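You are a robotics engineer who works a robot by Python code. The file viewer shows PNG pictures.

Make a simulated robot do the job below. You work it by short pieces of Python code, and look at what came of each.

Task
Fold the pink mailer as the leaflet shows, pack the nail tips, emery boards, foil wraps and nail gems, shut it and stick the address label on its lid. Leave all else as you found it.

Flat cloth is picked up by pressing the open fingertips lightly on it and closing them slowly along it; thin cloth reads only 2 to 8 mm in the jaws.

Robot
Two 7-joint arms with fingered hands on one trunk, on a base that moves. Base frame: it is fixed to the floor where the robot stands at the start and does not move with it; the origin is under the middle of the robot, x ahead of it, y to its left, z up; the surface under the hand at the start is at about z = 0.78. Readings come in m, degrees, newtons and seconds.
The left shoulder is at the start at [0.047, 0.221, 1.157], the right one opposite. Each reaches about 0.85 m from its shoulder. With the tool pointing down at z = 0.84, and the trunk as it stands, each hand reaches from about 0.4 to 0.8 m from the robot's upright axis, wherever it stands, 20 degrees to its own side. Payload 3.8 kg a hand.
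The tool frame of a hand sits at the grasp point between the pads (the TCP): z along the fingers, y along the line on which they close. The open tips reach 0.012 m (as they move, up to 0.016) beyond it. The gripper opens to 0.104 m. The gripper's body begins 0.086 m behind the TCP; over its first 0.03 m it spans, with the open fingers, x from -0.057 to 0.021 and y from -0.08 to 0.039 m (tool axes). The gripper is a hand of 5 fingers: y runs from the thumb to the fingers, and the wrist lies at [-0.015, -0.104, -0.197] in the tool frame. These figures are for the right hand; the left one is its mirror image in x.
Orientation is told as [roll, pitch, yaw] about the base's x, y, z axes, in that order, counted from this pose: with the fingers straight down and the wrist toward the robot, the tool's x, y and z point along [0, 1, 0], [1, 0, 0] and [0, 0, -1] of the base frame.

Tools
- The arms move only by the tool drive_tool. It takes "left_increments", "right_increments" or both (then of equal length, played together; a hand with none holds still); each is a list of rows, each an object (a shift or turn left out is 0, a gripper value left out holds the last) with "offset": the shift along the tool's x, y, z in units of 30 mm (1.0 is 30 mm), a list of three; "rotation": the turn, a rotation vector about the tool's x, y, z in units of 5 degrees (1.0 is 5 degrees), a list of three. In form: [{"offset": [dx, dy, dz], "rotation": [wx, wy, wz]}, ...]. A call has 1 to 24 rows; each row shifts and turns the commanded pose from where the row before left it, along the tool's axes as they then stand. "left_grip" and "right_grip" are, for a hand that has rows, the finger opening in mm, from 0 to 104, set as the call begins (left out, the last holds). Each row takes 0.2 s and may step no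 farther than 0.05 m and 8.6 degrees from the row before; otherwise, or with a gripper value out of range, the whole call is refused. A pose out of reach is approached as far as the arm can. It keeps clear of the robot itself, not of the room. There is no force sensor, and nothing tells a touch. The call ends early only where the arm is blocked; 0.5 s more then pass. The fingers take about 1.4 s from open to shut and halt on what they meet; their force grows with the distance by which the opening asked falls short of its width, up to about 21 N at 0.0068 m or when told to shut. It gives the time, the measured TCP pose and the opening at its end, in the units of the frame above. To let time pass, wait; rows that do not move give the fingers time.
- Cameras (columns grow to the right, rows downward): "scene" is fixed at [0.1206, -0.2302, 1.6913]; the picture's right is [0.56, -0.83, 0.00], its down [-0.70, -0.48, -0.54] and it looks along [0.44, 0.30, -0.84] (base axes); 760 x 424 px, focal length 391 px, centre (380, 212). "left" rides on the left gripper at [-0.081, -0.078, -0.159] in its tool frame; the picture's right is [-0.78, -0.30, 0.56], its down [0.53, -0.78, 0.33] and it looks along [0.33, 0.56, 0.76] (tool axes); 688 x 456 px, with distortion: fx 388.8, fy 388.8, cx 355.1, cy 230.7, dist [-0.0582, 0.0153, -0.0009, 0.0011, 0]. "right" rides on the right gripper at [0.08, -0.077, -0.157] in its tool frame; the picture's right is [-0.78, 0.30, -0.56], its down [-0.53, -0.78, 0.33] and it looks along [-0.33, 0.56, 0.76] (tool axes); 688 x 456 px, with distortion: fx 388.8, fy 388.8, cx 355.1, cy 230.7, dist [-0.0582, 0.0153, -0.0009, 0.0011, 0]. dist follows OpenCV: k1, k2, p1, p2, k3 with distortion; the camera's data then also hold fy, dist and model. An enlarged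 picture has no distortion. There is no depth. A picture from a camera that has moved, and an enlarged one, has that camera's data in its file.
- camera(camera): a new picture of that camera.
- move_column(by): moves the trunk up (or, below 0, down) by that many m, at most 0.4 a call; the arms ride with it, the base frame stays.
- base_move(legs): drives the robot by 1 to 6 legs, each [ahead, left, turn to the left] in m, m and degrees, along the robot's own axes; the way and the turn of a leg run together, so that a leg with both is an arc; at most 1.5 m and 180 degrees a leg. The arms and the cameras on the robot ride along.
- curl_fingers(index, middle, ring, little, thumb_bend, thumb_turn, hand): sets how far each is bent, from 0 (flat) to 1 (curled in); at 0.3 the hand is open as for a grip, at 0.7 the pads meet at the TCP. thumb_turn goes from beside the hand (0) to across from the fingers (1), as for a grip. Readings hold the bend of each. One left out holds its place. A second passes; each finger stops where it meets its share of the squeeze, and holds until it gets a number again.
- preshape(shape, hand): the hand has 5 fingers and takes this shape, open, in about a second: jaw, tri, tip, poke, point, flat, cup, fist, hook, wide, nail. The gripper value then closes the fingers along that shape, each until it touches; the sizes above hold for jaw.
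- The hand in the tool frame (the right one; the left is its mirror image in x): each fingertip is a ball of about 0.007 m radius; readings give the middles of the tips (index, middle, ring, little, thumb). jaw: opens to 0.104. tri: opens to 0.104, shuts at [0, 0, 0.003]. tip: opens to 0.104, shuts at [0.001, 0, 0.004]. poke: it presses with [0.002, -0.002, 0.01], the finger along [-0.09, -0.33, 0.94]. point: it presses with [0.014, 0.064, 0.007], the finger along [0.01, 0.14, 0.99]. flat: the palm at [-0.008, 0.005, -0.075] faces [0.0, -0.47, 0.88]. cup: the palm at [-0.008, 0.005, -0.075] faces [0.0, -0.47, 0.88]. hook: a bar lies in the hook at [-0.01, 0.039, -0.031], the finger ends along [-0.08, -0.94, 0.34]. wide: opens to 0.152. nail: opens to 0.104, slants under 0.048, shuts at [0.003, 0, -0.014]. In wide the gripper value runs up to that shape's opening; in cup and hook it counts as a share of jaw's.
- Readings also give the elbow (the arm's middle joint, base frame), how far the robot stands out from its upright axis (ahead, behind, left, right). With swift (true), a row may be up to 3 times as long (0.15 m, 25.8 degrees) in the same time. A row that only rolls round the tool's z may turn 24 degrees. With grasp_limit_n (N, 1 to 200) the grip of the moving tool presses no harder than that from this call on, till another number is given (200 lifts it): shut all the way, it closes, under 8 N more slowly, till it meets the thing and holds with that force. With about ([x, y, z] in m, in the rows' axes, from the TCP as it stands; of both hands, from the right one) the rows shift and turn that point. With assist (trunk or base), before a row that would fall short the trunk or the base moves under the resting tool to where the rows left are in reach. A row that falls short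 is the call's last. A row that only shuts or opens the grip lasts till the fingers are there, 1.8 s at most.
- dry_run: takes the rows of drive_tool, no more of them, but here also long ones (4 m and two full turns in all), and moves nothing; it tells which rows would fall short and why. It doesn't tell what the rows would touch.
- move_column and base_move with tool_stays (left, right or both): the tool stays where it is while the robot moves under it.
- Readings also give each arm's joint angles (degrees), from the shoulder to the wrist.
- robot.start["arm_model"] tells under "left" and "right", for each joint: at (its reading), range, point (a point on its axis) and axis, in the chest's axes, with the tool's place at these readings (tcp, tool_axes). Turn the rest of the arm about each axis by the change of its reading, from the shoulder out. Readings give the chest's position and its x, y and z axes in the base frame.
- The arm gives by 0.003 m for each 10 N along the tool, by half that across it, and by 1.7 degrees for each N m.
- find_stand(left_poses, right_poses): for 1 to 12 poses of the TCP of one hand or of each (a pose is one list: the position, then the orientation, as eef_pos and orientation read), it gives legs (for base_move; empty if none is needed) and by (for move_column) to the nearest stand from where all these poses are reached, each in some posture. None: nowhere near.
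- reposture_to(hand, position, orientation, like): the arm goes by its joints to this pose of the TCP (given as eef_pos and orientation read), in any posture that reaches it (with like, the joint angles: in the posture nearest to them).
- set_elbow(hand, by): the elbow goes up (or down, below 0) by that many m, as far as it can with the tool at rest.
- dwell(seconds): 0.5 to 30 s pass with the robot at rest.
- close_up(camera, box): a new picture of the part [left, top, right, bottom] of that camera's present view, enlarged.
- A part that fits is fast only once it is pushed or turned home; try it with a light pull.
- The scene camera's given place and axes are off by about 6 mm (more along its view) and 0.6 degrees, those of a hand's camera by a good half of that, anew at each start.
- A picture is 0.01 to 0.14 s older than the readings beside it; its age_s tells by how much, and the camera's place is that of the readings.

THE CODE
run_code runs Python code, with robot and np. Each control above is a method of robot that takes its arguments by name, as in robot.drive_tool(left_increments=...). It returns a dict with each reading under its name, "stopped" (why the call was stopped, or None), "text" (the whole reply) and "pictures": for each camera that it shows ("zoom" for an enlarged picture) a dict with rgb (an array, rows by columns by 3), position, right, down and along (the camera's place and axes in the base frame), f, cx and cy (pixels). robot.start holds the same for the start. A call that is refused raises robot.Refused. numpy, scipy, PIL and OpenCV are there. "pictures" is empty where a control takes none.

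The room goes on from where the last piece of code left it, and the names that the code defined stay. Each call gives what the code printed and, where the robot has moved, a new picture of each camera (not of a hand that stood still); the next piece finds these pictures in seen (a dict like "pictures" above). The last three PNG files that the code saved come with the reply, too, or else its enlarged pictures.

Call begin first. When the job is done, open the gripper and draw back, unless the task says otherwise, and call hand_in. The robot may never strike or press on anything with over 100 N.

Request:
begin()

```text
The code runs in /workdir/runs/start0.
time_s: 0.0
left_eef_pos: [0.5252, 0.2846, 1.0264]
left_orientation: [0.0, 0.0, 0.0]
left_opening: 0.1039
left_shape: jaw
left_bend: [0.3, 0.3, 0.3, 0.3, 0.3, 0.97]
left_fingertips: [[-0.0065, 0.058, 0.0031], [0.0112, 0.0598, 0.0036], [0.0284, 0.0599, -0.0003], [0.0426, 0.0571, -0.0193], [0.0006, -0.0587, 0.0019]]
left_joint angles: [43.7, 28.5, -1.7, 114.3, 30.3, -109.7, 13.5]
left_elbow: [0.2248, 0.3576, 0.9667]
right_eef_pos: [0.4887, -0.0953, 0.9896]
right_orientation: [0.0, 0.0, 0.0]
right_opening: 0.1036
right_shape: jaw
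right_bend: [0.3, 0.3, 0.3, 0.3, 0.3, 0.97]
right_fingertips: [[0.0059, 0.0585, 0.0028], [-0.011, 0.0584, 0.0037], [-0.0285, 0.0593, -0.0002], [-0.0429, 0.0574, -0.0192], [-0.0002, -0.0584, 0.0023]]
right_joint angles: [41.5, 8.6, -24.2, 121.6, 7.3, -115.1, 27.9]
right_elbow: [0.2328, -0.2512, 0.935]
trunk travel left (down, up): [-0.234, 0.222]
robot x, y, heading: [0.001, -0.0023, 0.2]
stands out: [0.601, 0.318, 0.429, 0.317]
chest position: [0.0085, 0.001, 1.1616]
chest axes: [[0.9915, 0.0, -0.1303], [0.0, 1.0, -0.0001], [0.1303, 0.0001, 0.9915]]
at 0 s; pictures: scene, right, left
```

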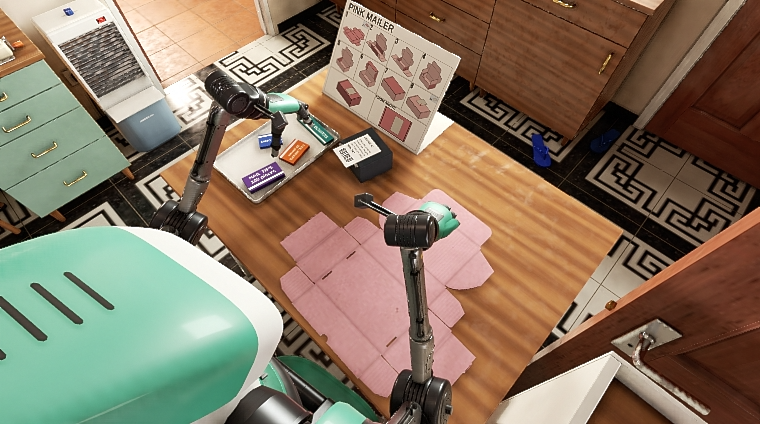

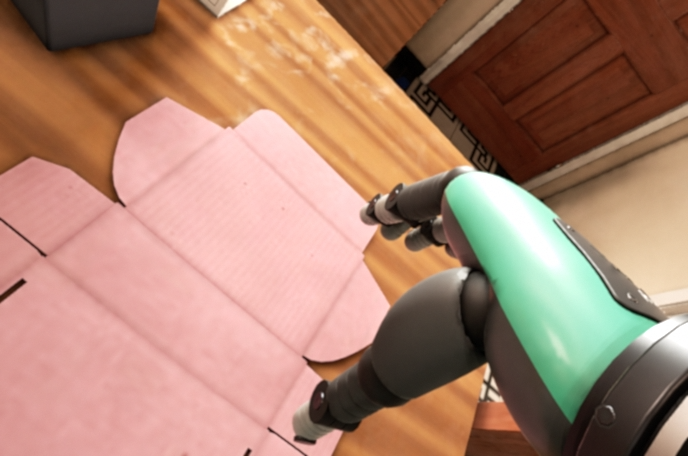

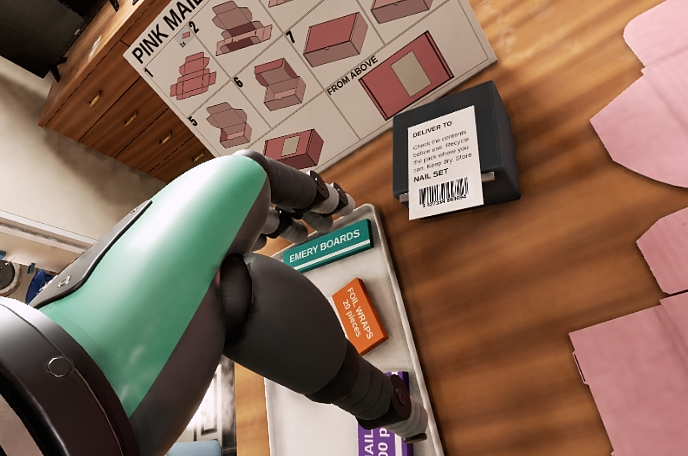

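```python
from PIL import Image
import time
print(robot.start.keys())
r=robot.close_up(camera='scene', box=[315,0,475,160])
Image.fromarray(r['pictures']['zoom']['rgb']).save('a.png')
print(r['text'])
r=robot.close_up(camera='scene', box=[265,170,515,410])
Image.fromarray(r['pictures']['zoom']['rgb']).save('b.png')
r=robot.close_up(camera='left', box=[120,0,500,200])
Image.fromarray(r['pictures']['zoom']['rgb']).save('c.png')
print(robot.start['arm_model'])
```

```text
dict_keys(['stopped', 'text', 'time_s', 'left_eef_pos', 'left_orientation', 'left_opening', 'left_shape', 'left_bend', 'left_fingertips', 'left_joint angles', 'left_elbow', 'right_eef_pos', 'right_orientation', 'right_opening', 'right_shape', 'right_bend', 'right_fingertips', 'right_joint angles', 'right_elbow', 'trunk travel left (down, up)', 'robot x, y, heading', 'stands out', 'chest position', 'chest axes', 'pictures', 'arm_model'])
2.65 times; it has an f, cx and cy of its own
{'left': {'at': [43.72, 28.45, -1.72, 114.29, 30.35, -109.67, 13.51], 'range': [[-66.0, 170.0], [-23.0, 147.0], [-147.0, 147.0], [2.0, 144.0], [-164.0, 164.0], [-115.0, 115.0], [-172.0, 172.0]], 'point': [[0.0397, 0.152, 0.0002], [0.0397, 0.221, 0.0002], [0.0929, 0.2628, -0.0554], [0.2388, 0.3594, -0.1651], [0.3079, 0.3488, -0.0814], [0.401, 0.2997, 0.1152], [0.4395, 0.2997, 0.076]], 'axis': [[0.0, -1.0, -0.0001], [0.7225, 0.0, 0.6913], [-0.6078, -0.4765, 0.6352], [0.3076, -0.8788, -0.3648], [-0.4172, 0.2201, -0.8818], [-0.1666, -0.9723, -0.1638], [-0.7008, -0.0001, 0.7134]], 'slides': [False, False, False, False, False, False, False], 'tcp': [0.5302, 0.2848, -0.0667], 'tool_axes': [[-0.0001, 1.0, 0.0001], [0.9915, 0.0001, 0.1304], [0.1304, 0.0001, -0.9915]]}, 'right': {'at': [41.53, 8.6, -24.24, 121.57, 7.3, -115.14, 27.94], 'range':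 [[-66.0, 170.0], [-23.0, 147.0], [-147.0, 147.0], [2.0, 144.0], [-164.0, 164.0], [-115.0, 115.0], [-172.0, 172.0]], 'point': [[0.0397, -0.1521, 0.0002], [0.0397, -0.2212, 0.0002], [0.0971, -0.2343, -0.0646], [0.2526, -0.2528, -0.1994], [0.3089, -0.2058, -0.1187], [0.3698, -0.1112, 0.0739], [0.4083, -0.1112, 0.0346]], 'axis': [[0.0, -1.0, -0.0001], [-0.7484, 0.0, -0.6632], [0.6557, -0.1496, -0.74], [0.2168, -0.9016, 0.3743], [0.2728, 0.4241, 0.8635], [0.3342, -0.8835, 0.3283], [0.7008, 0.0, -0.7133]], 'slides': [False, False, False, False, False, False, False], 'tcp': [0.499, -0.0962, -0.1081], 'tool_axes': [[0.0, 1.0, 0.0], [0.9915, 0.0, 0.1304], [0.1304, 0.0, -0.9915]]}}
at 0 s; pictures: a.png, b.png, c.png
```

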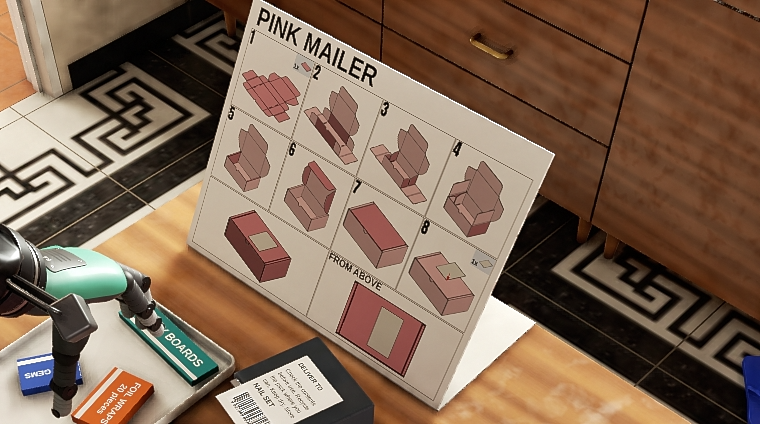

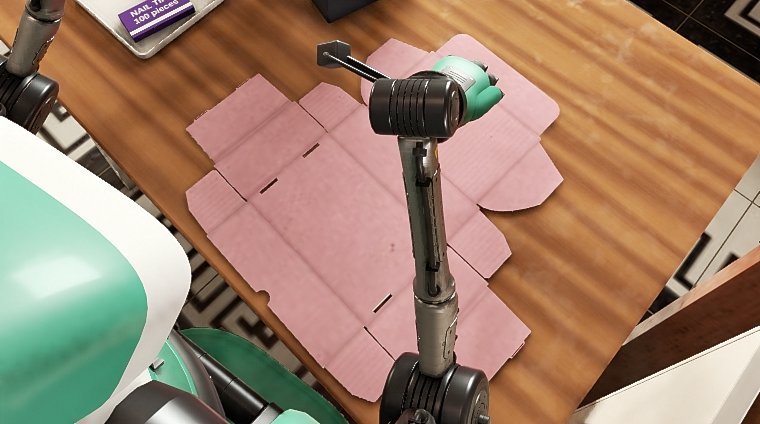

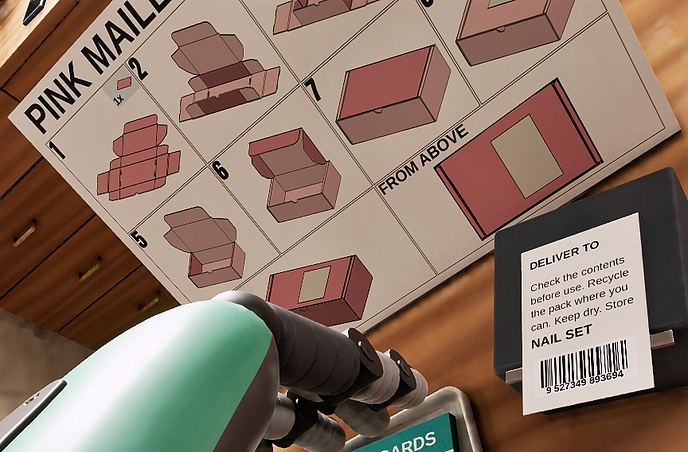

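```python
def zoom(cam, box, name):
    r=robot.close_up(camera=cam, box=list(box))
    p=r['pictures']['zoom']
    Image.fromarray(p['rgb']).save(name)
    return p
zoom('scene',[335,15,405,75],'a.png')
zoom('scene',[380,30,455,100],'b.png')
zoom('scene',[325,45,410,115],'c.png')
```

```text
at 0 s; pictures: a.png, b.png, c.png
```

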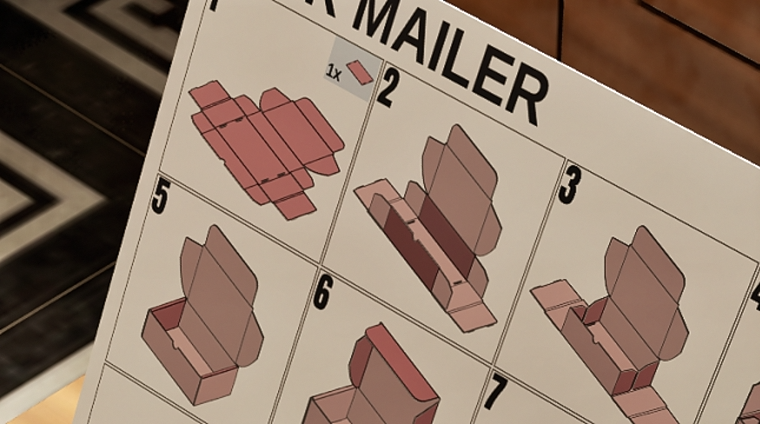

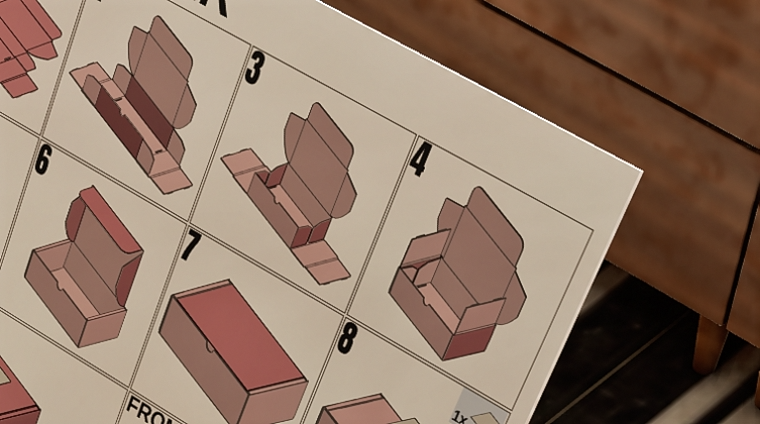

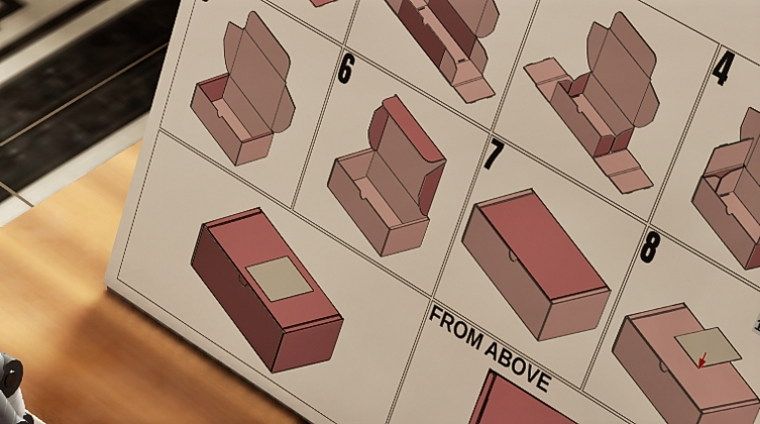

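```python
helper_src = r'''
import numpy as np, cv2, time
from PIL import Image, ImageDraw
from scipy.spatial.transform import Rotation as Rot, Slerp
np.set_printoptions(precision=4, suppress=True, linewidth=160)
R0=np.array([[0,1,0],[1,0,0],[0,0,-1]],float).T
def rpy2R(o): return Rot.from_euler('xyz',o,degrees=True).as_matrix()@R0
def R2rpy(R): return Rot.from_matrix(R@R0.T).as_euler('xyz',degrees=True)
def Rax(ax,deg):
    ax={'x':[1,0,0],'y':[0,1,0],'z':[0,0,1]}[ax] if isinstance(ax,str) else ax
    ax=np.array(ax,float); return Rot.from_rotvec(ax/np.linalg.norm(ax)*np.radians(deg)).as_matrix()
def A(*a): return np.array(a,float) if len(a)>1 else np.array(a[0],float)
def unit(v): v=np.array(v,float); return v/np.linalg.norm(v)
'''
exec(helper_src)
S={'last':robot.start}
def upd(r):
    if 'left_eef_pos' in r: S['last']=r
    return r
def pose(h):
    r=S['last']; return A(r[h+'_eef_pos']), rpy2R(r[h+'_orientation'])
def tips(h):
    p,R=pose(h); return p+A(S['last'][h+'_fingertips'])@R.T
def status(hs=('left','right')):
    r=S['last']
    for h in hs:
        print(h, r[h+'_eef_pos'], r[h+'_orientation'], 'open',r[h+'_opening'], r[h+'_shape'], 'J',r[h+'_joint angles'],'elb',r[h+'_elbow'])
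    print('t',r['time_s'],'stopped',r['stopped'],'base',r['robot x, y, heading'],'chest',r['chest position'])
def path_poses(p0,R_0,wps,step=0.03,rstep=6.0):
    out=[]
    for (p1,R1) in wps:
        p1=A(p1)
        rv=Rot.from_matrix(R_0.T@R1).as_rotvec()
        n=max(1,int(np.ceil(max(np.linalg.norm(p1-p0)/step, np.degrees(np.linalg.norm(rv))/rstep)-1e-6)))
        for i in range(1,n+1):
            out.append((p0+(p1-p0)*i/n, R_0@Rot.from_rotvec(rv*i/n).as_matrix()))
        p0,R_0=p1,R1
    return out
def rows_from(p0,R_0,ps):
    rows=[]
    for p,R in ps:
        rows.append({'offset':[float(v) for v in (R_0.T@(p-p0))/0.03],'rotation':[float(v) for v in np.degrees(Rot.from_matrix(R_0.T@R).as_rotvec())/5]})
        p0,R_0=p,R
    return rows
p,R=pose('right')
ps=path_poses(p,R,[(A(0.45,-0.45,1.1),rpy2R([0,0,-20]))])
r=robot.dry_run(right_increments=rows_from(p,R,ps)); print(r['text'])
r=upd(robot.drive_tool(right_increments=rows_from(p,R,ps))); print(r['text'])
```

```text
every row is in reach
right fingertips at the last pose, as now bent (base frame): [[0.507, -0.465, 1.097], [0.502, -0.481, 1.096], [0.496, -0.497, 1.1], [0.489, -0.511, 1.119], [0.395, -0.431, 1.098]]
time_s: 2.0
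left_eef_pos: [0.5252, 0.2841, 1.0251]
left_orientation: [0.0, 0.0, 0.1]
left_opening: 0.1039
left_shape: jaw
left_bend: [0.3, 0.3, 0.3, 0.3, 0.3, 0.97]
left_fingertips: [[-0.0065, 0.058, 0.0031], [0.0112, 0.0598, 0.0036], [0.0284, 0.0599, -0.0003], [0.0426, 0.0571, -0.0193], [0.0006, -0.0587, 0.0019]]
left_joint angles: [43.8, 28.4, -1.8, 114.3, 30.3, -109.7, 13.6]
left_elbow: [0.2248, 0.3576, 0.9667]
right_eef_pos: [0.4855, -0.1445, 1.0095]
right_orientation: [0.0, 0.0, -3.3]
right_opening: 0.1036
right_shape: jaw
right_bend: [0.3, 0.3, 0.3, 0.3, 0.3, 0.97]
right_fingertips: [[0.0059, 0.0585, 0.0028], [-0.011, 0.0584, 0.0037], [-0.0285, 0.0593, -0.0002], [-0.0429, 0.0574, -0.0192], [-0.0002, -0.0584, 0.0023]]
right_joint angles: [47.1, 23.9, -24.7, 124.7, 23.2, -115.6, 38.7]
right_elbow: [0.2419, -0.3302, 0.9654]
right joints allow a turn about the tool's z of: [130.0, -220.0]
trunk travel left (down, up): [-0.234, 0.222]
robot x, y, heading: [-0.0001, -0.001, 0.0]
stands out: [0.602, 0.318, 0.429, 0.396]
chest position: [0.008, -0.0013, 1.1609]
chest axes: [[0.9914, 0.0016, -0.131], [-0.0016, 1.0, 0.0], [0.131, 0.0002, 0.9914]]
stopped in row 4 (right hand): the arm was blocked; the commanded pose is now the measured one
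at 2 s; pictures: scene, right
```

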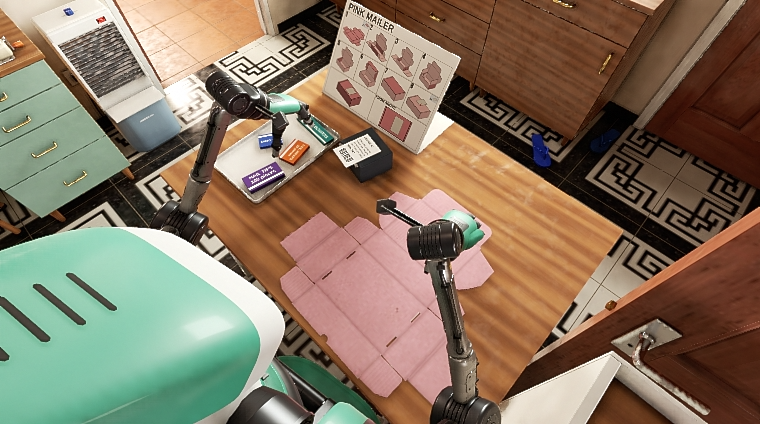

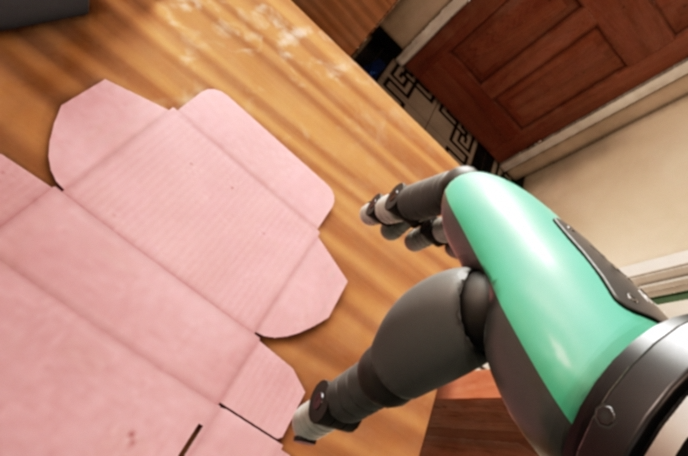

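```python
zoom('scene',[380,200,760,424],'a.png')
sc=seen['scene']; print({k:v for k,v in sc.items() if k!='rgb'})
print({k:v for k,v in seen['right'].items() if k!='rgb'})
def ray(c,u,v):
    x=(u-c['cx'])/c['f']; y=(v-c['cy'])/c.get('fy',c['f'])
    if c.get('dist') is not None:
        K=np.eye(3)
        q=cv2.undistortPoints(np.array([[[x,y]]],float),K,np.array(c['dist'],float))[0,0]; x,y=q
    d=A(c['along'])+x*A(c['right'])+y*A(c['down'])
    return A(c['position']),d/np.linalg.norm(d)
def hit(c,u,v,z=0.78):
    o,d=ray(c,u,v); return o+d*(z-o[2])/d[2]
def proj(c,P):
    P=np.atleast_2d(A(P))-A(c['position'])
    X=np.stack([P@A(c['right']),P@A(c['down']),P@A(c['along'])],1)
    x=X[:,0]/X[:,2]; y=X[:,1]/X[:,2]
    if c.get('dist') is not None:
        k1,k2,p1,p2,k3=c['dist']; r2=x*x+y*y; f=1+k1*r2+k2*r2**2+k3*r2**3
        x,y=x*f+2*p1*x*y+p2*(r2+2*x*x), y*f+p1*(r2+2*y*y)+2*p2*x*y
    return np.stack([c['cx']+c['f']*x, c['cy']+c.get('fy',c['f'])*y],1)
for z in (0.78,0.9,1.0,1.1,1.2):
    print(z,[hit(sc,*q,z)[:2] for q in [(505,400),(613,353),(620,362),(583,420),(690,420)]])
for q in [(622,231),(160,175),(330,66),(385,420),(490,420),(454,123)]: print(q,hit(sc,*q))
```

```text
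{'position': array([ 0.1206, -0.2302,  1.6913]), 'right': array([ 0.5649, -0.8252,  0.    ]), 'down': array([-0.6964, -0.4767, -0.5365]), 'along': array([ 0.4427,  0.3031, -0.8439]), 'f': 390.8, 'cx': 380.0, 'cy': 212.0, 'age_s': 0.11}
{'position': array([ 0.4128, -0.0583,  1.1627]), 'right': array([ 0.2485, -0.7925,  0.5569]), 'down': array([-0.8062, -0.4879, -0.3346]), 'along': array([ 0.5369, -0.3658, -0.7602]), 'f': 388.8, 'cx': 355.1, 'cy': 230.7, 'fy': 388.8, 'dist': array([-0.0582,  0.0153, -0.0009,  0.0011,  0.    ]), 'model': 'radial', 'age_s': 0.024}
0.78 [array([ 0.3591, -0.3875]), array([ 0.5846, -0.5472]), array([ 0.574 , -0.5658]), array([ 0.4155, -0.5362]), array([ 0.5403, -0.7185])]
0.9 [array([ 0.3277, -0.3668]), array([ 0.5235, -0.5055]), array([ 0.5143, -0.5216]), array([ 0.3767, -0.4959]), array([ 0.485 , -0.6542])]
1.0 [array([ 0.3015, -0.3495]), array([ 0.4726, -0.4707]), array([ 0.4645, -0.4848]), array([ 0.3443, -0.4623]), array([ 0.439 , -0.6006])]
1.1 [array([ 0.2753, -0.3322]), array([ 0.4217, -0.4359]), array([ 0.4148, -0.448 ]), array([ 0.3119, -0.4288]), array([ 0.3929, -0.547 ])]
1.2 [array([ 0.2492, -0.315 ]), array([ 0.3708, -0.4011]), array([ 0.365 , -0.4111]), array([ 0.2796, -0.3952]), array([ 0.3469, -0.4935])]
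(622, 231) [ 0.9153 -0.4722  0.78  ]
(160, 175) [0.3396 0.7037 0.78  ]
(330, 66) [1.0137 0.6008 0.78  ]
(385, 420) [ 0.1846 -0.1989  0.78  ]
(490, 420) [ 0.307  -0.3778  0.78  ]
(454, 123) [1.0149 0.0923 0.78  ]
at 2 s; pictures: a.png
```

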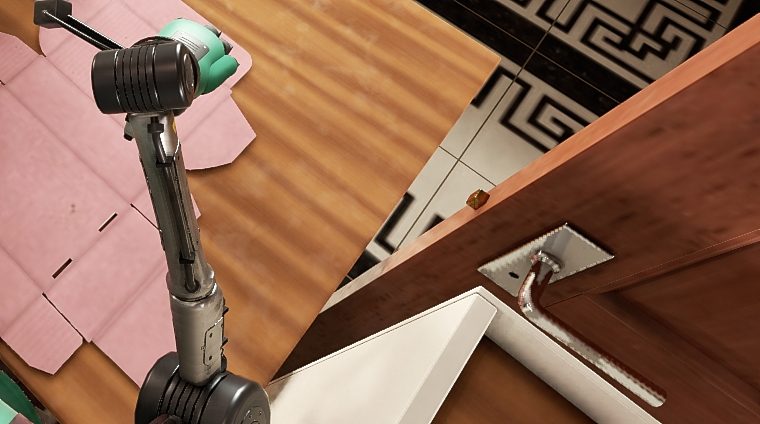

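```python
def topview(c,x0,x1,y0,y1,z=0.78,res=0.001,grid=0.05,name=None,pts=None):
    xs=np.arange(x1,x0,-res); ys=np.arange(y1,y0,-res)
    X,Y=np.meshgrid(xs,ys,indexing='ij')
    P=np.stack([X.ravel(),Y.ravel(),np.full(X.size,z)],1)
    uv=proj(c,P).astype(np.float32)
    im=cv2.remap(np.ascontiguousarray(c['rgb']),uv[:,0].reshape(X.shape)-0.5,uv[:,1].reshape(X.shape)-0.5,cv2.INTER_CUBIC)
    if name: save_top(im,x0,x1,y0,y1,res,grid,name,pts)
    return im
def save_top(im,x0,x1,y0,y1,res,grid,name,pts=None):
    I=Image.fromarray(im).convert('RGB'); d=ImageDraw.Draw(I,'RGBA')
    if grid:
        for x in np.arange(np.ceil(x0/grid)*grid,x1,grid):
            d.line([(0,(x1-x)/res),(I.width,(x1-x)/res)],fill=(0,255,255,70)); d.text((2,(x1-x)/res-11),'%.2f'%x,fill=(255,255,0))
        for y in np.arange(np.ceil(y0/grid)*grid,y1,grid):
            d.line([((y1-y)/res,0),((y1-y)/res,I.height)],fill=(0,255,255,70)); d.text(((y1-y)/res+2,2),'%.2f'%y,fill=(255,255,0))
    if pts is not None:
        for p in pts:
            u,v=(y1-p[1])/res,(x1-p[0])/res; d.ellipse([u-2,v-2,u+2,v+2],outline=(0,0,255))
    I.save(name)
topview(seen['scene'],0.1,1.1,-0.6,0.8,res=0.00125,grid=0.1,name='a.png');
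```

```text
at 2 s; pictures: a.png
```

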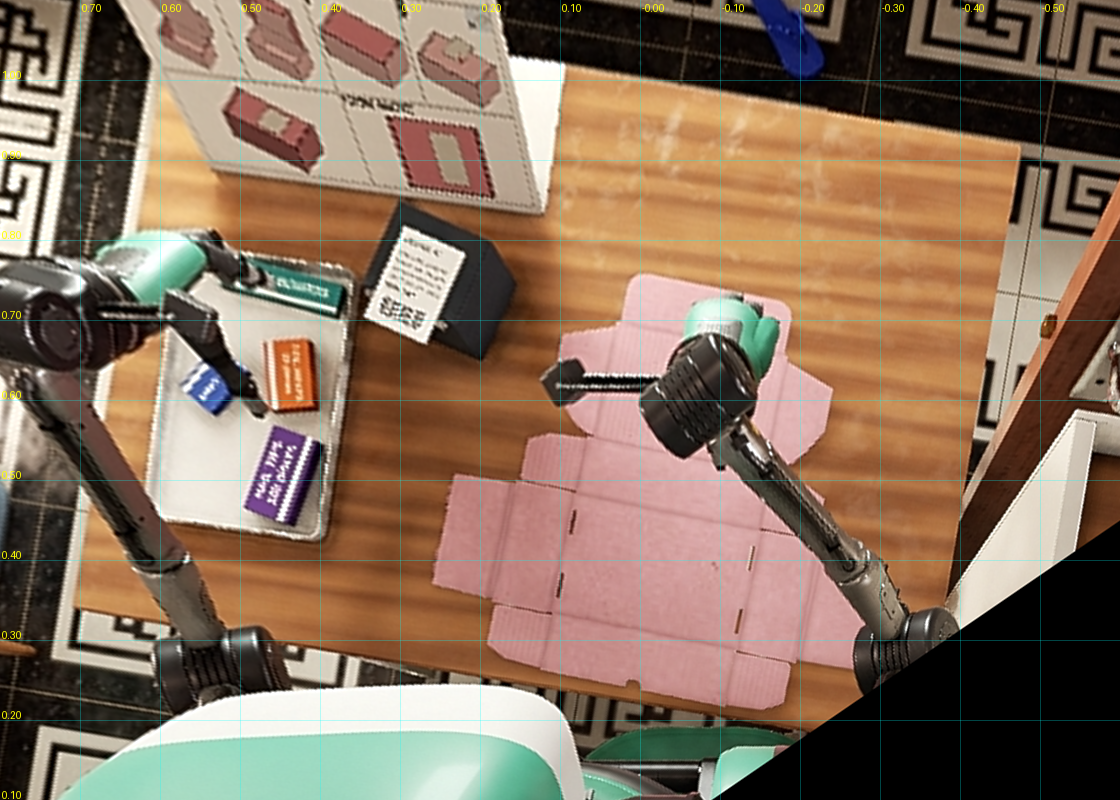

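```python
AM=robot.start['arm_model']
def chest(r=None):
    r=r or S['last']; return A(r['chest position']), A(r['chest axes']).T
def fk(h,q,ch=None,full=False):
    m=AM[h]; cp,cR=ch or chest()
    R=np.eye(3); t=np.zeros(3); pts=[]; axs=[]
    for i in range(7):
        a=unit(m['axis'][i]); pt=A(m['point'][i])
        pts.append(cp+cR@(R@pt+t)); axs.append(cR@R@a)
        Ri=Rot.from_rotvec(a*np.radians(q[i]-m['at'][i])).as_matrix()
        t=R@(pt-Ri@pt)+t; R=R@Ri
    p=cp+cR@(R@A(m['tcp'])+t); Rt=cR@R@A(m['tool_axes']).T
    return (p,Rt,np.array(pts),np.array(axs)) if full else (p,Rt)
for h in ('left','right'):
    p,R,pts,ax=fk(h,S['last'][h+'_joint angles'],full=True); print(p,R2rpy(R),pose(h)[0],pts[3],S['last'][h+'_elbow']); print(pts)
def go(h,wps,step=0.03,rstep=6.0,grip=None,dry=False,**kw):
    p,R=pose(h)
    if isinstance(wps,tuple): wps=[wps]
    rows=rows_from(p,R,path_poses(p,R,wps,step,rstep))
    if dry:
        r=robot.dry_run(**{h+'_increments':rows[:24]}); print(r['text']); return r
    for i in range(0,len(rows),24):
        a={h+'_increments':rows[i:i+24]}; a.update(kw)
        if grip is not None: a[h+'_grip']=grip
        r=upd(robot.drive_tool(**a))
        if r['stopped']: print('STOPPED',r['stopped']); break
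    return r
go('right',(A(0.52,-0.08,1.0),rpy2R([0,0,0])))
status()
```

```text
[0.5246 0.2837 1.0257] [-0.0119  0.0023  0.1241] [0.5252 0.2841 1.0251] [0.2229 0.3582 0.9661] [0.2248, 0.3576, 0.9667]
[[0.0471 0.1508 1.1559]
 [0.047  0.2198 1.1559]
 [0.0925 0.2616 1.0938]
 [0.2229 0.3582 0.9661]
 [0.3023 0.3476 1.0401]
 [0.4202 0.2985 1.2229]
 [0.4532 0.2985 1.179 ]]
[ 0.4843 -0.1447  1.0094] [ 0.0136 -0.2023 -3.3436] [ 0.4855 -0.1445  1.0095] [ 0.242  -0.3291  0.9634] [0.2419, -0.3302, 0.9654]
[[ 0.0476 -0.1533  1.1559]
 [ 0.0477 -0.2224  1.1559]
 [ 0.0988 -0.2578  1.0942]
 [ 0.242  -0.3291  0.9634]
 [ 0.3045 -0.2752  1.0347]
 [ 0.3786 -0.1536  1.2064]
 [ 0.4117 -0.1556  1.1625]]
left [0.5257, 0.2853, 1.025] [0.0, 0.0, 0.1] open 0.1039 jaw J [43.8, 28.4, -1.8, 114.3, 30.3, -109.7, 13.6] elb [0.2223, 0.3592, 0.9678]
right [0.5203, -0.08, 0.9997] [0.2, -0.3, -0.2] open 0.1036 jaw J [52.6, 16.2, -32.8, 113.8, 19.0, -110.5, 39.3] elb [0.2658, -0.2893, 0.9718]
t 3.6 stopped None base [0.001, 0.0043, 0.3] chest [0.0091, 0.0005, 1.1625]
at 4 s; pictures: scene, right
```

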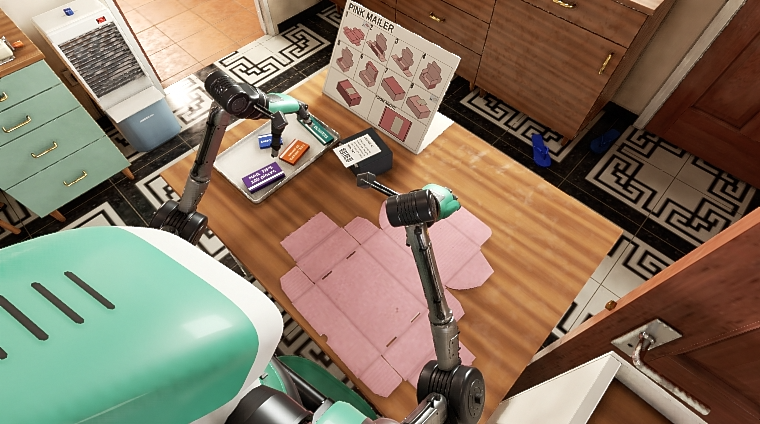

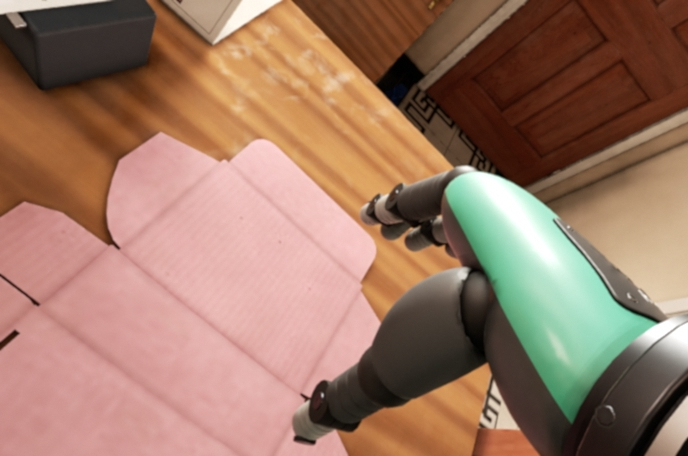

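```python
from scipy.optimize import least_squares
def ik(h,p,R,q0=None,ch=None,w=0.002,elb=None,we=0.0):
    rg=A(AM[h]['range']); q0=A(q0 if q0 is not None else S['last'][h+'_joint angles'])
    q0=np.clip(q0,rg[:,0]+0.6,rg[:,1]-0.6)
    def f(q):
        pp,RR,pts,_=fk(h,q,ch,True)
        e=[(pp-p)*100, Rot.from_matrix(RR@R.T).as_rotvec()*20, (q-q0)*w]
        if elb is not None: e.append((pts[3]-elb)*we)
        return np.concatenate(e)
    s=least_squares(f,q0,bounds=(rg[:,0]+0.5,rg[:,1]-0.5),max_nfev=60)
    pp,RR,pts,_=fk(h,s.x,ch,True)
    return s.x, np.linalg.norm(pp-p), np.degrees(np.linalg.norm(Rot.from_matrix(RR@R.T).as_rotvec())), pts
sc=seen['scene']
print(proj(sc,[[0.3,0.6,1.1],[0.2,0.6,1.1],[0.1,0.6,1.1],[0.3,0.6,0],[0.1,0.8,0],[0.1,1.0,0]]))
for q in [(60,205),(128,175),(0,222),(100,222)]: print(hit(sc,*q,0))
z1=zoom('scene',[270,195,400,335],'a.png')
z2=zoom('scene',[270,290,480,410],'b.png')
z3=zoom('scene',[370,180,510,330],'c.png')
```

```text
[[105.1681 116.2091]
 [ 61.5897 145.4471]
 [ 12.8079 178.1762]
 [250.2614 297.9441]
 [185.3798 309.2543]
 [155.9558 285.1597]]
[0.1056 1.7714 0.    ]
[0.4285 1.6471 0.    ]
[-0.1247  1.9259  0.    ]
[ 0.1603  1.5094 -0.    ]
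at 4 s; pictures: a.png, b.png, c.png
```

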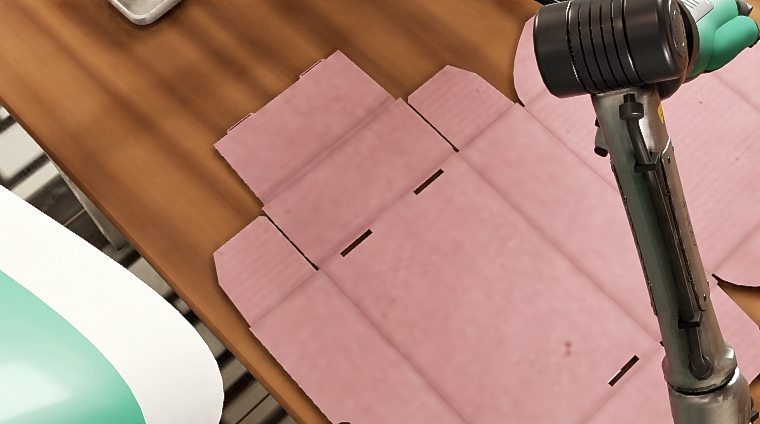

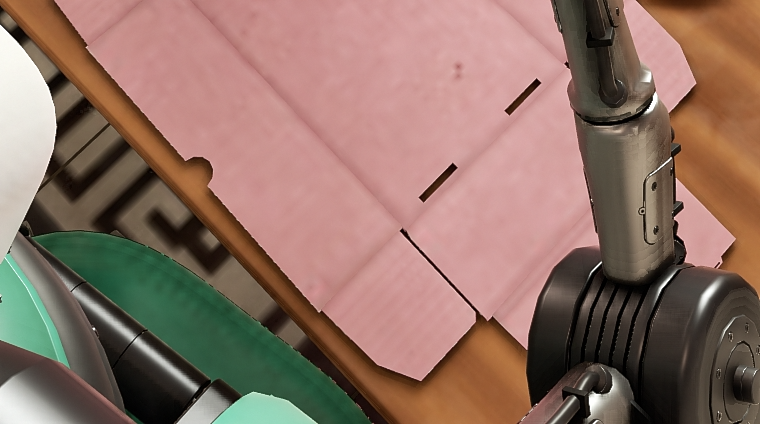

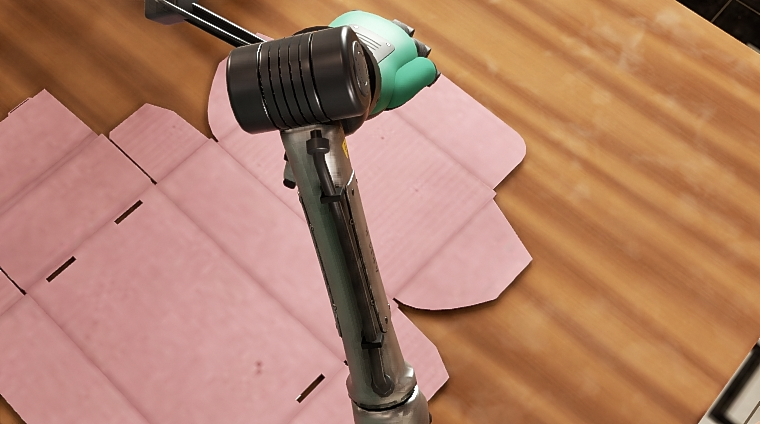

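```python
p,R=pose('left')
tg=(A(0.30,0.68,1.10),rpy2R([0,0,85]))
q=None
for pp,RR in path_poses(p,R,[tg],0.08,15):
    q,e,er,pts=ik('left',pp,RR,q); print(pp,q.round(0),round(e,4),round(er,1),pts[3],pts[5])
go('left',tg,dry=True)
```

```text
[0.4881 0.3511 1.0375] [  39.   34.    7.  120.   29. -114.   20.] 0.0 0.0 [0.1973 0.3877 0.9672] [0.3832 0.3399 1.2347]
[0.4505 0.4169 1.05  ] [  31.   48.   14.  122.   36. -114.   32.] 0.0 0.0 [0.1509 0.4421 0.9935] [0.3516 0.3804 1.2472]
[0.4128 0.4827 1.0625] [  20.   57.   26.  121.   39. -114.   41.] 0.0 0.0 [0.1063 0.474  1.0196] [0.3259 0.4231 1.2597]
[0.3752 0.5484 1.075 ] [   7.   63.   40.  117.   40. -114.   46.] 0.0 0.0 [0.0693 0.4913 1.0437] [0.3055 0.4694 1.2722]
[0.3376 0.6142 1.0875] [  -6.   67.   53.  110.   39. -114.   50.] 0.0 0.0 [0.0442 0.5003 1.0657] [0.2893 0.5205 1.2847]
[0.3  0.68 1.1 ] [ -13.   71.   63.  100.   35. -114.   52.] 0.0 0.0 [0.0346 0.5056 1.085 ] [0.276  0.5773 1.2972]
every row is in reach
left fingertips at the last pose, as now bent (base frame): [[0.311, 0.737, 1.098], [0.294, 0.739, 1.097], [0.277, 0.742, 1.101], [0.262, 0.74, 1.12], [0.295, 0.621, 1.099]]
at 4 s; pictures: scene
```

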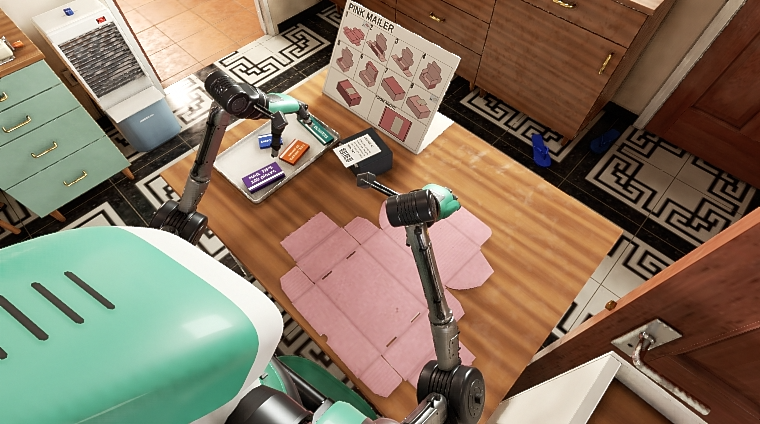

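```python
go('left',tg); status()
```

```text
left [0.299, 0.678, 1.0993] [0.2, 0.1, 85.0] open 0.1039 jaw J [-9.3, 70.0, 59.9, 100.2, 33.0, -115.7, 51.4] elb [0.0414, 0.5041, 1.0827]
right [0.52, -0.0799, 0.9998] [0.2, -0.3, -0.2] open 0.1036 jaw J [52.4, 16.3, -32.8, 113.7, 19.0, -110.4, 39.3] elb [0.268, -0.2855, 0.9751]
t 7.8 stopped None base [0.001, 0.0043, 0.3] chest [0.0071, -0.0005, 1.1619]
at 8 s; pictures: scene, left
```

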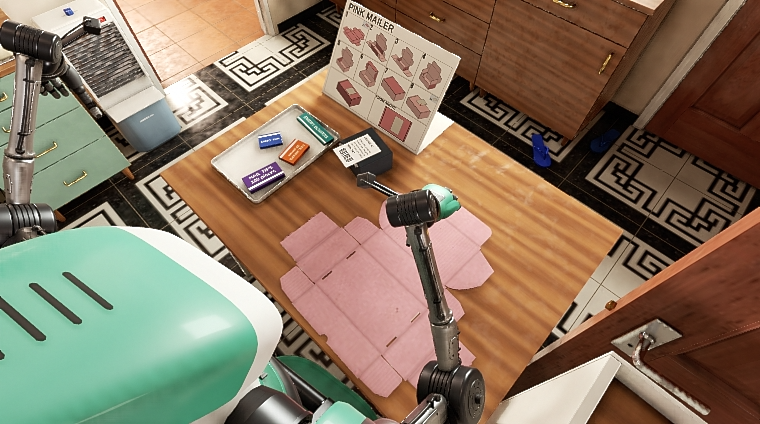

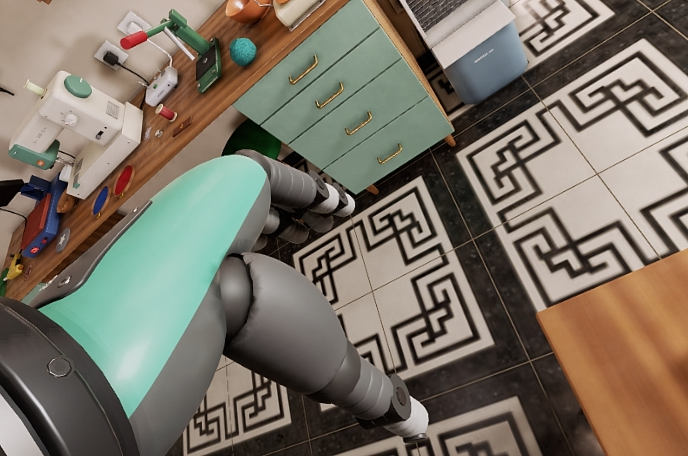

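```python
p,R=pose('left')
tg=[(A(0.1,0.8,1.08),rpy2R([0,-10,125])),(A(-0.15,0.78,1.05),rpy2R([0,-10,175]))]
q=None
for pp,RR in path_poses(p,R,tg,0.08,15):
    q,e,er,pts=ik('left',pp,RR,q); print(pp,q.round(0),round(e,4),round(er,1),pts[3],pts[5])
go('left',tg,dry=True)
```

```text
[0.2327 0.7187 1.0929] [ -31.   67.   78.  100.   30. -114.   57.] 0.0 0.0 [-0.0036  0.5006  1.0845] [0.2377 0.6028 1.284 ]
[0.1663 0.7593 1.0864] [ -34.   63.   83.   96.   20. -114.   58.] 0.0 0.0 [-0.0212  0.4942  1.0747] [0.2018 0.6372 1.2704]
[0.1  0.8  1.08] [ -36.   61.   87.   89.   12. -112.   60.] 0.0 0.0 [-0.0322  0.4907  1.073 ] [0.1664 0.6792 1.2561]
[0.0375 0.795  1.0725] [ -53.   57.   96.   88.   18. -114.   71.] 0.0 0.0 [-0.0723  0.4815  1.0934] [0.1284 0.6914 1.2486]
[-0.025  0.79   1.065] [ -65.   52.  101.   86.   25. -114.   81.] 0.0027 0.9 [-0.1061  0.4682  1.1163] [0.0833 0.7078 1.2395]
[-0.0875  0.785   1.0575] [ -65.   49.  102.   81.   22. -114.   84.] 0.009 2.7 [-0.1202  0.4584  1.1125] [0.0304 0.727  1.2291]
[-0.15  0.78  1.05] [ -65.   48.  104.   71.   18. -114.   86.] 0.0132 3.0 [-0.122   0.4572  1.1132] [-0.0241  0.7526  1.221 ]
left hand would fall short: row 13, 14, 15 (row 13: joint 1, 6 at its end (1 is at the shoulder); short by 0.009 m and 2.0 degrees; another posture of the arm reaches the last pose; with assist the robot looks for a place from which the rows are in reach)
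left fingertips at the last pose, as now bent (base frame): [[-0.206, 0.793, 1.057], [-0.208, 0.776, 1.056], [-0.21, 0.759, 1.06], [-0.205, 0.743, 1.078], [-0.091, 0.777, 1.038]]
at 8 s; pictures: scene
```

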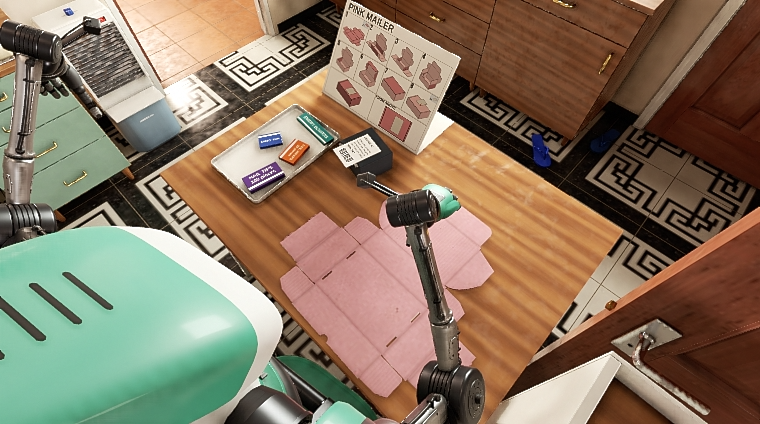

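```python
tg=[(A(0.1,0.8,1.08),rpy2R([0,-10,125])),(A(-0.08,0.8,1.08),rpy2R([0,-20,158]))]
r=go('left',tg,dry=True)
if 'every row' in r['text']: go('left',tg); status()
```

```text
every row is in reach
left fingertips at the last pose, as now bent (base frame): [[-0.128, 0.828, 1.097], [-0.136, 0.813, 1.096], [-0.142, 0.797, 1.1], [-0.139, 0.779, 1.117], [-0.028, 0.781, 1.058]]
left [-0.0798, 0.8006, 1.0801] [-0.3, -19.6, 158.0] open 0.1039 jaw J [-28.5, 55.0, 94.4, 81.4, -22.1, -114.0, 58.3] elb [-0.0401, 0.4753, 1.0435]
right [0.52, -0.0799, 0.9997] [0.2, -0.2, -0.2] open 0.1036 jaw J [52.6, 16.2, -32.8, 113.8, 19.0, -110.6, 39.3] elb [0.2691, -0.2875, 0.9729]
t 11.1 stopped None base [0.001, 0.0043, 0.3] chest [0.0079, 0.0006, 1.1611]
at 11 s; pictures: scene, left
```

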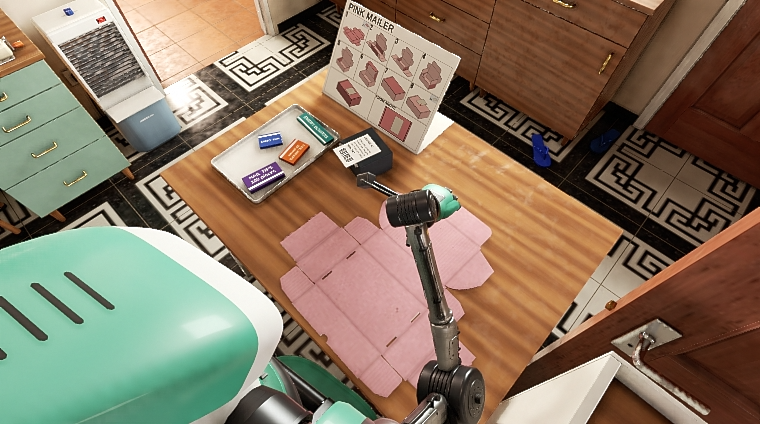

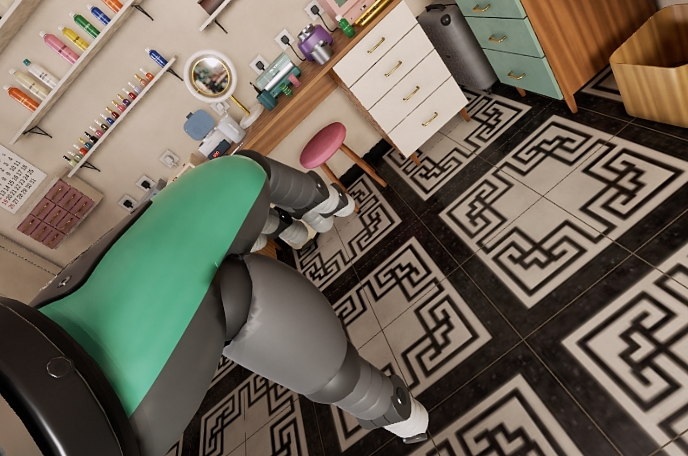

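```python
c=seen['left']
for q in [(200,450),(200,400),(260,450),(300,450),(330,430),(350,220),(400,170),(680,450)]: print(q,hit(c,*q,0))
# try rolling the hand about its own axis so the camera looks more to the robot's rear
p,R=pose('left')
HAX=A(0,0.602,0.799)
for ang in (-90,-60,60,90):
    R1=R@Rax(HAX,ang); p1=p
    w=p+R@A(0.015,-0.104,-0.197); p1=w-R1@A(0.015,-0.104,-0.197)
    print(ang,R1@A(0.33,0.56,0.76), R1@A(-0.78,-0.3,0.56), ik('left',p1,R1)[:3])
```

```text
(200, 450) [-1.4708 -0.5822  0.    ]
(200, 400) [-1.8025 -0.5592  0.    ]
(260, 450) [-1.1595 -0.1973  0.    ]
(300, 450) [-0.9961  0.0031  0.    ]
(330, 430) [-0.9587  0.1642  0.    ]
(350, 220) [-1.9778  0.8196  0.    ]
(400, 170) [-1.9568  1.2472  0.    ]
(680, 450) [-0.1836  0.9644  0.    ]
-90 [-0.5565  0.2411 -0.7951] [-0.3882  0.7773  0.5071] (array([  -9.2465,   55.3567,   90.2735,   81.5885,  -38.0717, -109.1193,  139.0175]), np.float64(5.588708900132357e-06), np.float64(0.003225084228293263))
-60 [-0.6392  0.0949 -0.7632] [-0.0695  0.9872  0.1808] (array([ -14.9789,   55.2947,   91.5327,   81.595 ,  -33.4709, -110.8346,  111.5604]), np.float64(3.6375395418211583e-06), np.float64(0.0020539644327124324))
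60 [-0.9382  0.195  -0.2862] [ 0.2459 -0.2128 -0.952 ] (array([ -30.5668,   54.7211,   94.8785,   81.7057,  -20.2413, -114.5   ,   -0.6989]), np.float64(1.2358275075938994e-05), np.float64(0.002814220259672572))
90 [-0.9018  0.3566 -0.2443] [-0.0239 -0.6084 -0.8008] (array([ -30.5606,   54.7185,   94.8925,   81.7153,  -20.2566, -114.5   ,  -30.7195]), np.float64(1.9375746408127217e-05), np.float64(0.004577367767148414))
at 11 s; pictures: none, as the robot has not moved
```

```python
WR={'left':A(0.015,-0.104,-0.197),'right':A(-0.015,-0.104,-0.197)}
p,R=pose('left'); w=p+R@WR['left']
wps=[]
for ang in (30,60,90,110):
    R1=R@Rax(HAX,ang); wps.append((w-R1@WR['left'],R1))
back=[(p,R)]+wps[:-1]
go('left',wps,rstep=8); status(['left'])
```

```text
left [-0.1165, 0.7597, 1.1068] [71.3, 34.1, 93.0] open 0.1039 jaw J [-35.3, 54.7, 95.3, 81.0, -15.9, -115.1, -47.9] elb [-0.0521, 0.4763, 1.0526]
t 14.6 stopped None base [0.001, 0.0043, 0.3] chest [0.0069, 0.0003, 1.163]
at 15 s; pictures: scene, left
```

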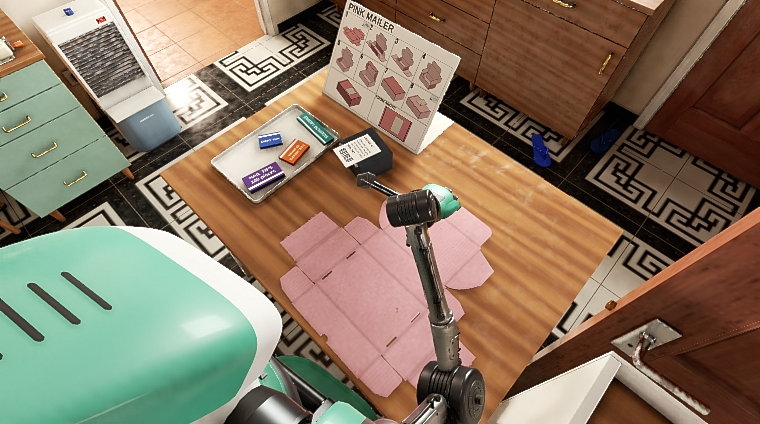

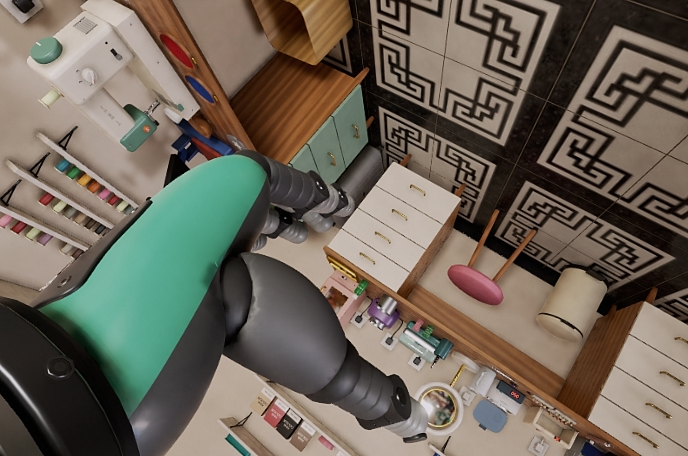

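```python
go('left',back[::-1],rstep=8)
go('left',[(A(0.1,0.8,1.08),rpy2R([0,-10,125])),(A(0.30,0.68,1.10),rpy2R([0,-5,85])),(A(0.5,0.42,1.05),rpy2R([0,-5,20]))])
status()
r=upd(robot.base_move(legs=[[-0.03,0.12,0],[-0.17,0.04,0]])); print(r['text'])
```

```text
left [0.4982, 0.4189, 1.0489] [0.2, -4.5, 19.7] open 0.1039 jaw J [50.3, 3.8, 27.8, 115.3, -10.4, -113.3, -17.8] elb [0.2638, 0.2557, 0.9609]
right [0.5203, -0.08, 0.9996] [0.1, -0.2, -0.2] open 0.1036 jaw J [52.6, 16.2, -32.8, 113.8, 19.0, -110.6, 39.3] elb [0.2685, -0.2875, 0.9736]
t 24.2 stopped None base [0.0011, 0.0042, 0.3] chest [0.0088, -0.0006, 1.1606]
time_s: 27.3
left_eef_pos: [0.302, 0.5794, 1.0477]
left_orientation: [0.0, -4.7, 19.6]
left_opening: 0.1039
left_shape: jaw
left_bend: [0.3, 0.3, 0.3, 0.3, 0.3, 0.97]
left_fingertips: [[-0.0065, 0.058, 0.0031], [0.0112, 0.0598, 0.0036], [0.0284, 0.0599, -0.0003], [0.0426, 0.0571, -0.0193], [0.0006, -0.0587, 0.0019]]
left_joint angles: [50.4, 3.7, 28.0, 115.4, -10.3, -113.1, -17.7]
left_elbow: [0.0664, 0.4153, 0.9596]
right_eef_pos: [0.3216, 0.0804, 0.9991]
right_orientation: [0.2, -0.2, -0.5]
right_opening: 0.1036
right_shape: jaw
right_bend: [0.3, 0.3, 0.3, 0.3, 0.3, 0.97]
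right_fingertips: [[0.0059, 0.0585, 0.0028], [-0.011, 0.0584, 0.0037], [-0.0285, 0.0593, -0.0002], [-0.0429, 0.0574, -0.0192], [-0.0002, -0.0584, 0.0023]]
right_joint angles: [52.6, 16.2, -32.8, 113.8, 19.0, -110.6, 39.3]
right_elbow: [0.0675, -0.1257, 0.9712]
trunk travel left (down, up): [-0.234, 0.223]
robot x, y, heading: [-0.1976, 0.163, -0.1]
stands out: [0.596, 0.352, 0.485, 0.353]
chest position: [-0.1892, 0.1615, 1.1611]
chest axes: [[0.9913, -0.0003, -0.1317], [0.0003, 1.0, 0.0002], [0.1317, -0.0002, 0.9913]]
at 27 s; pictures: scene, right, left
```

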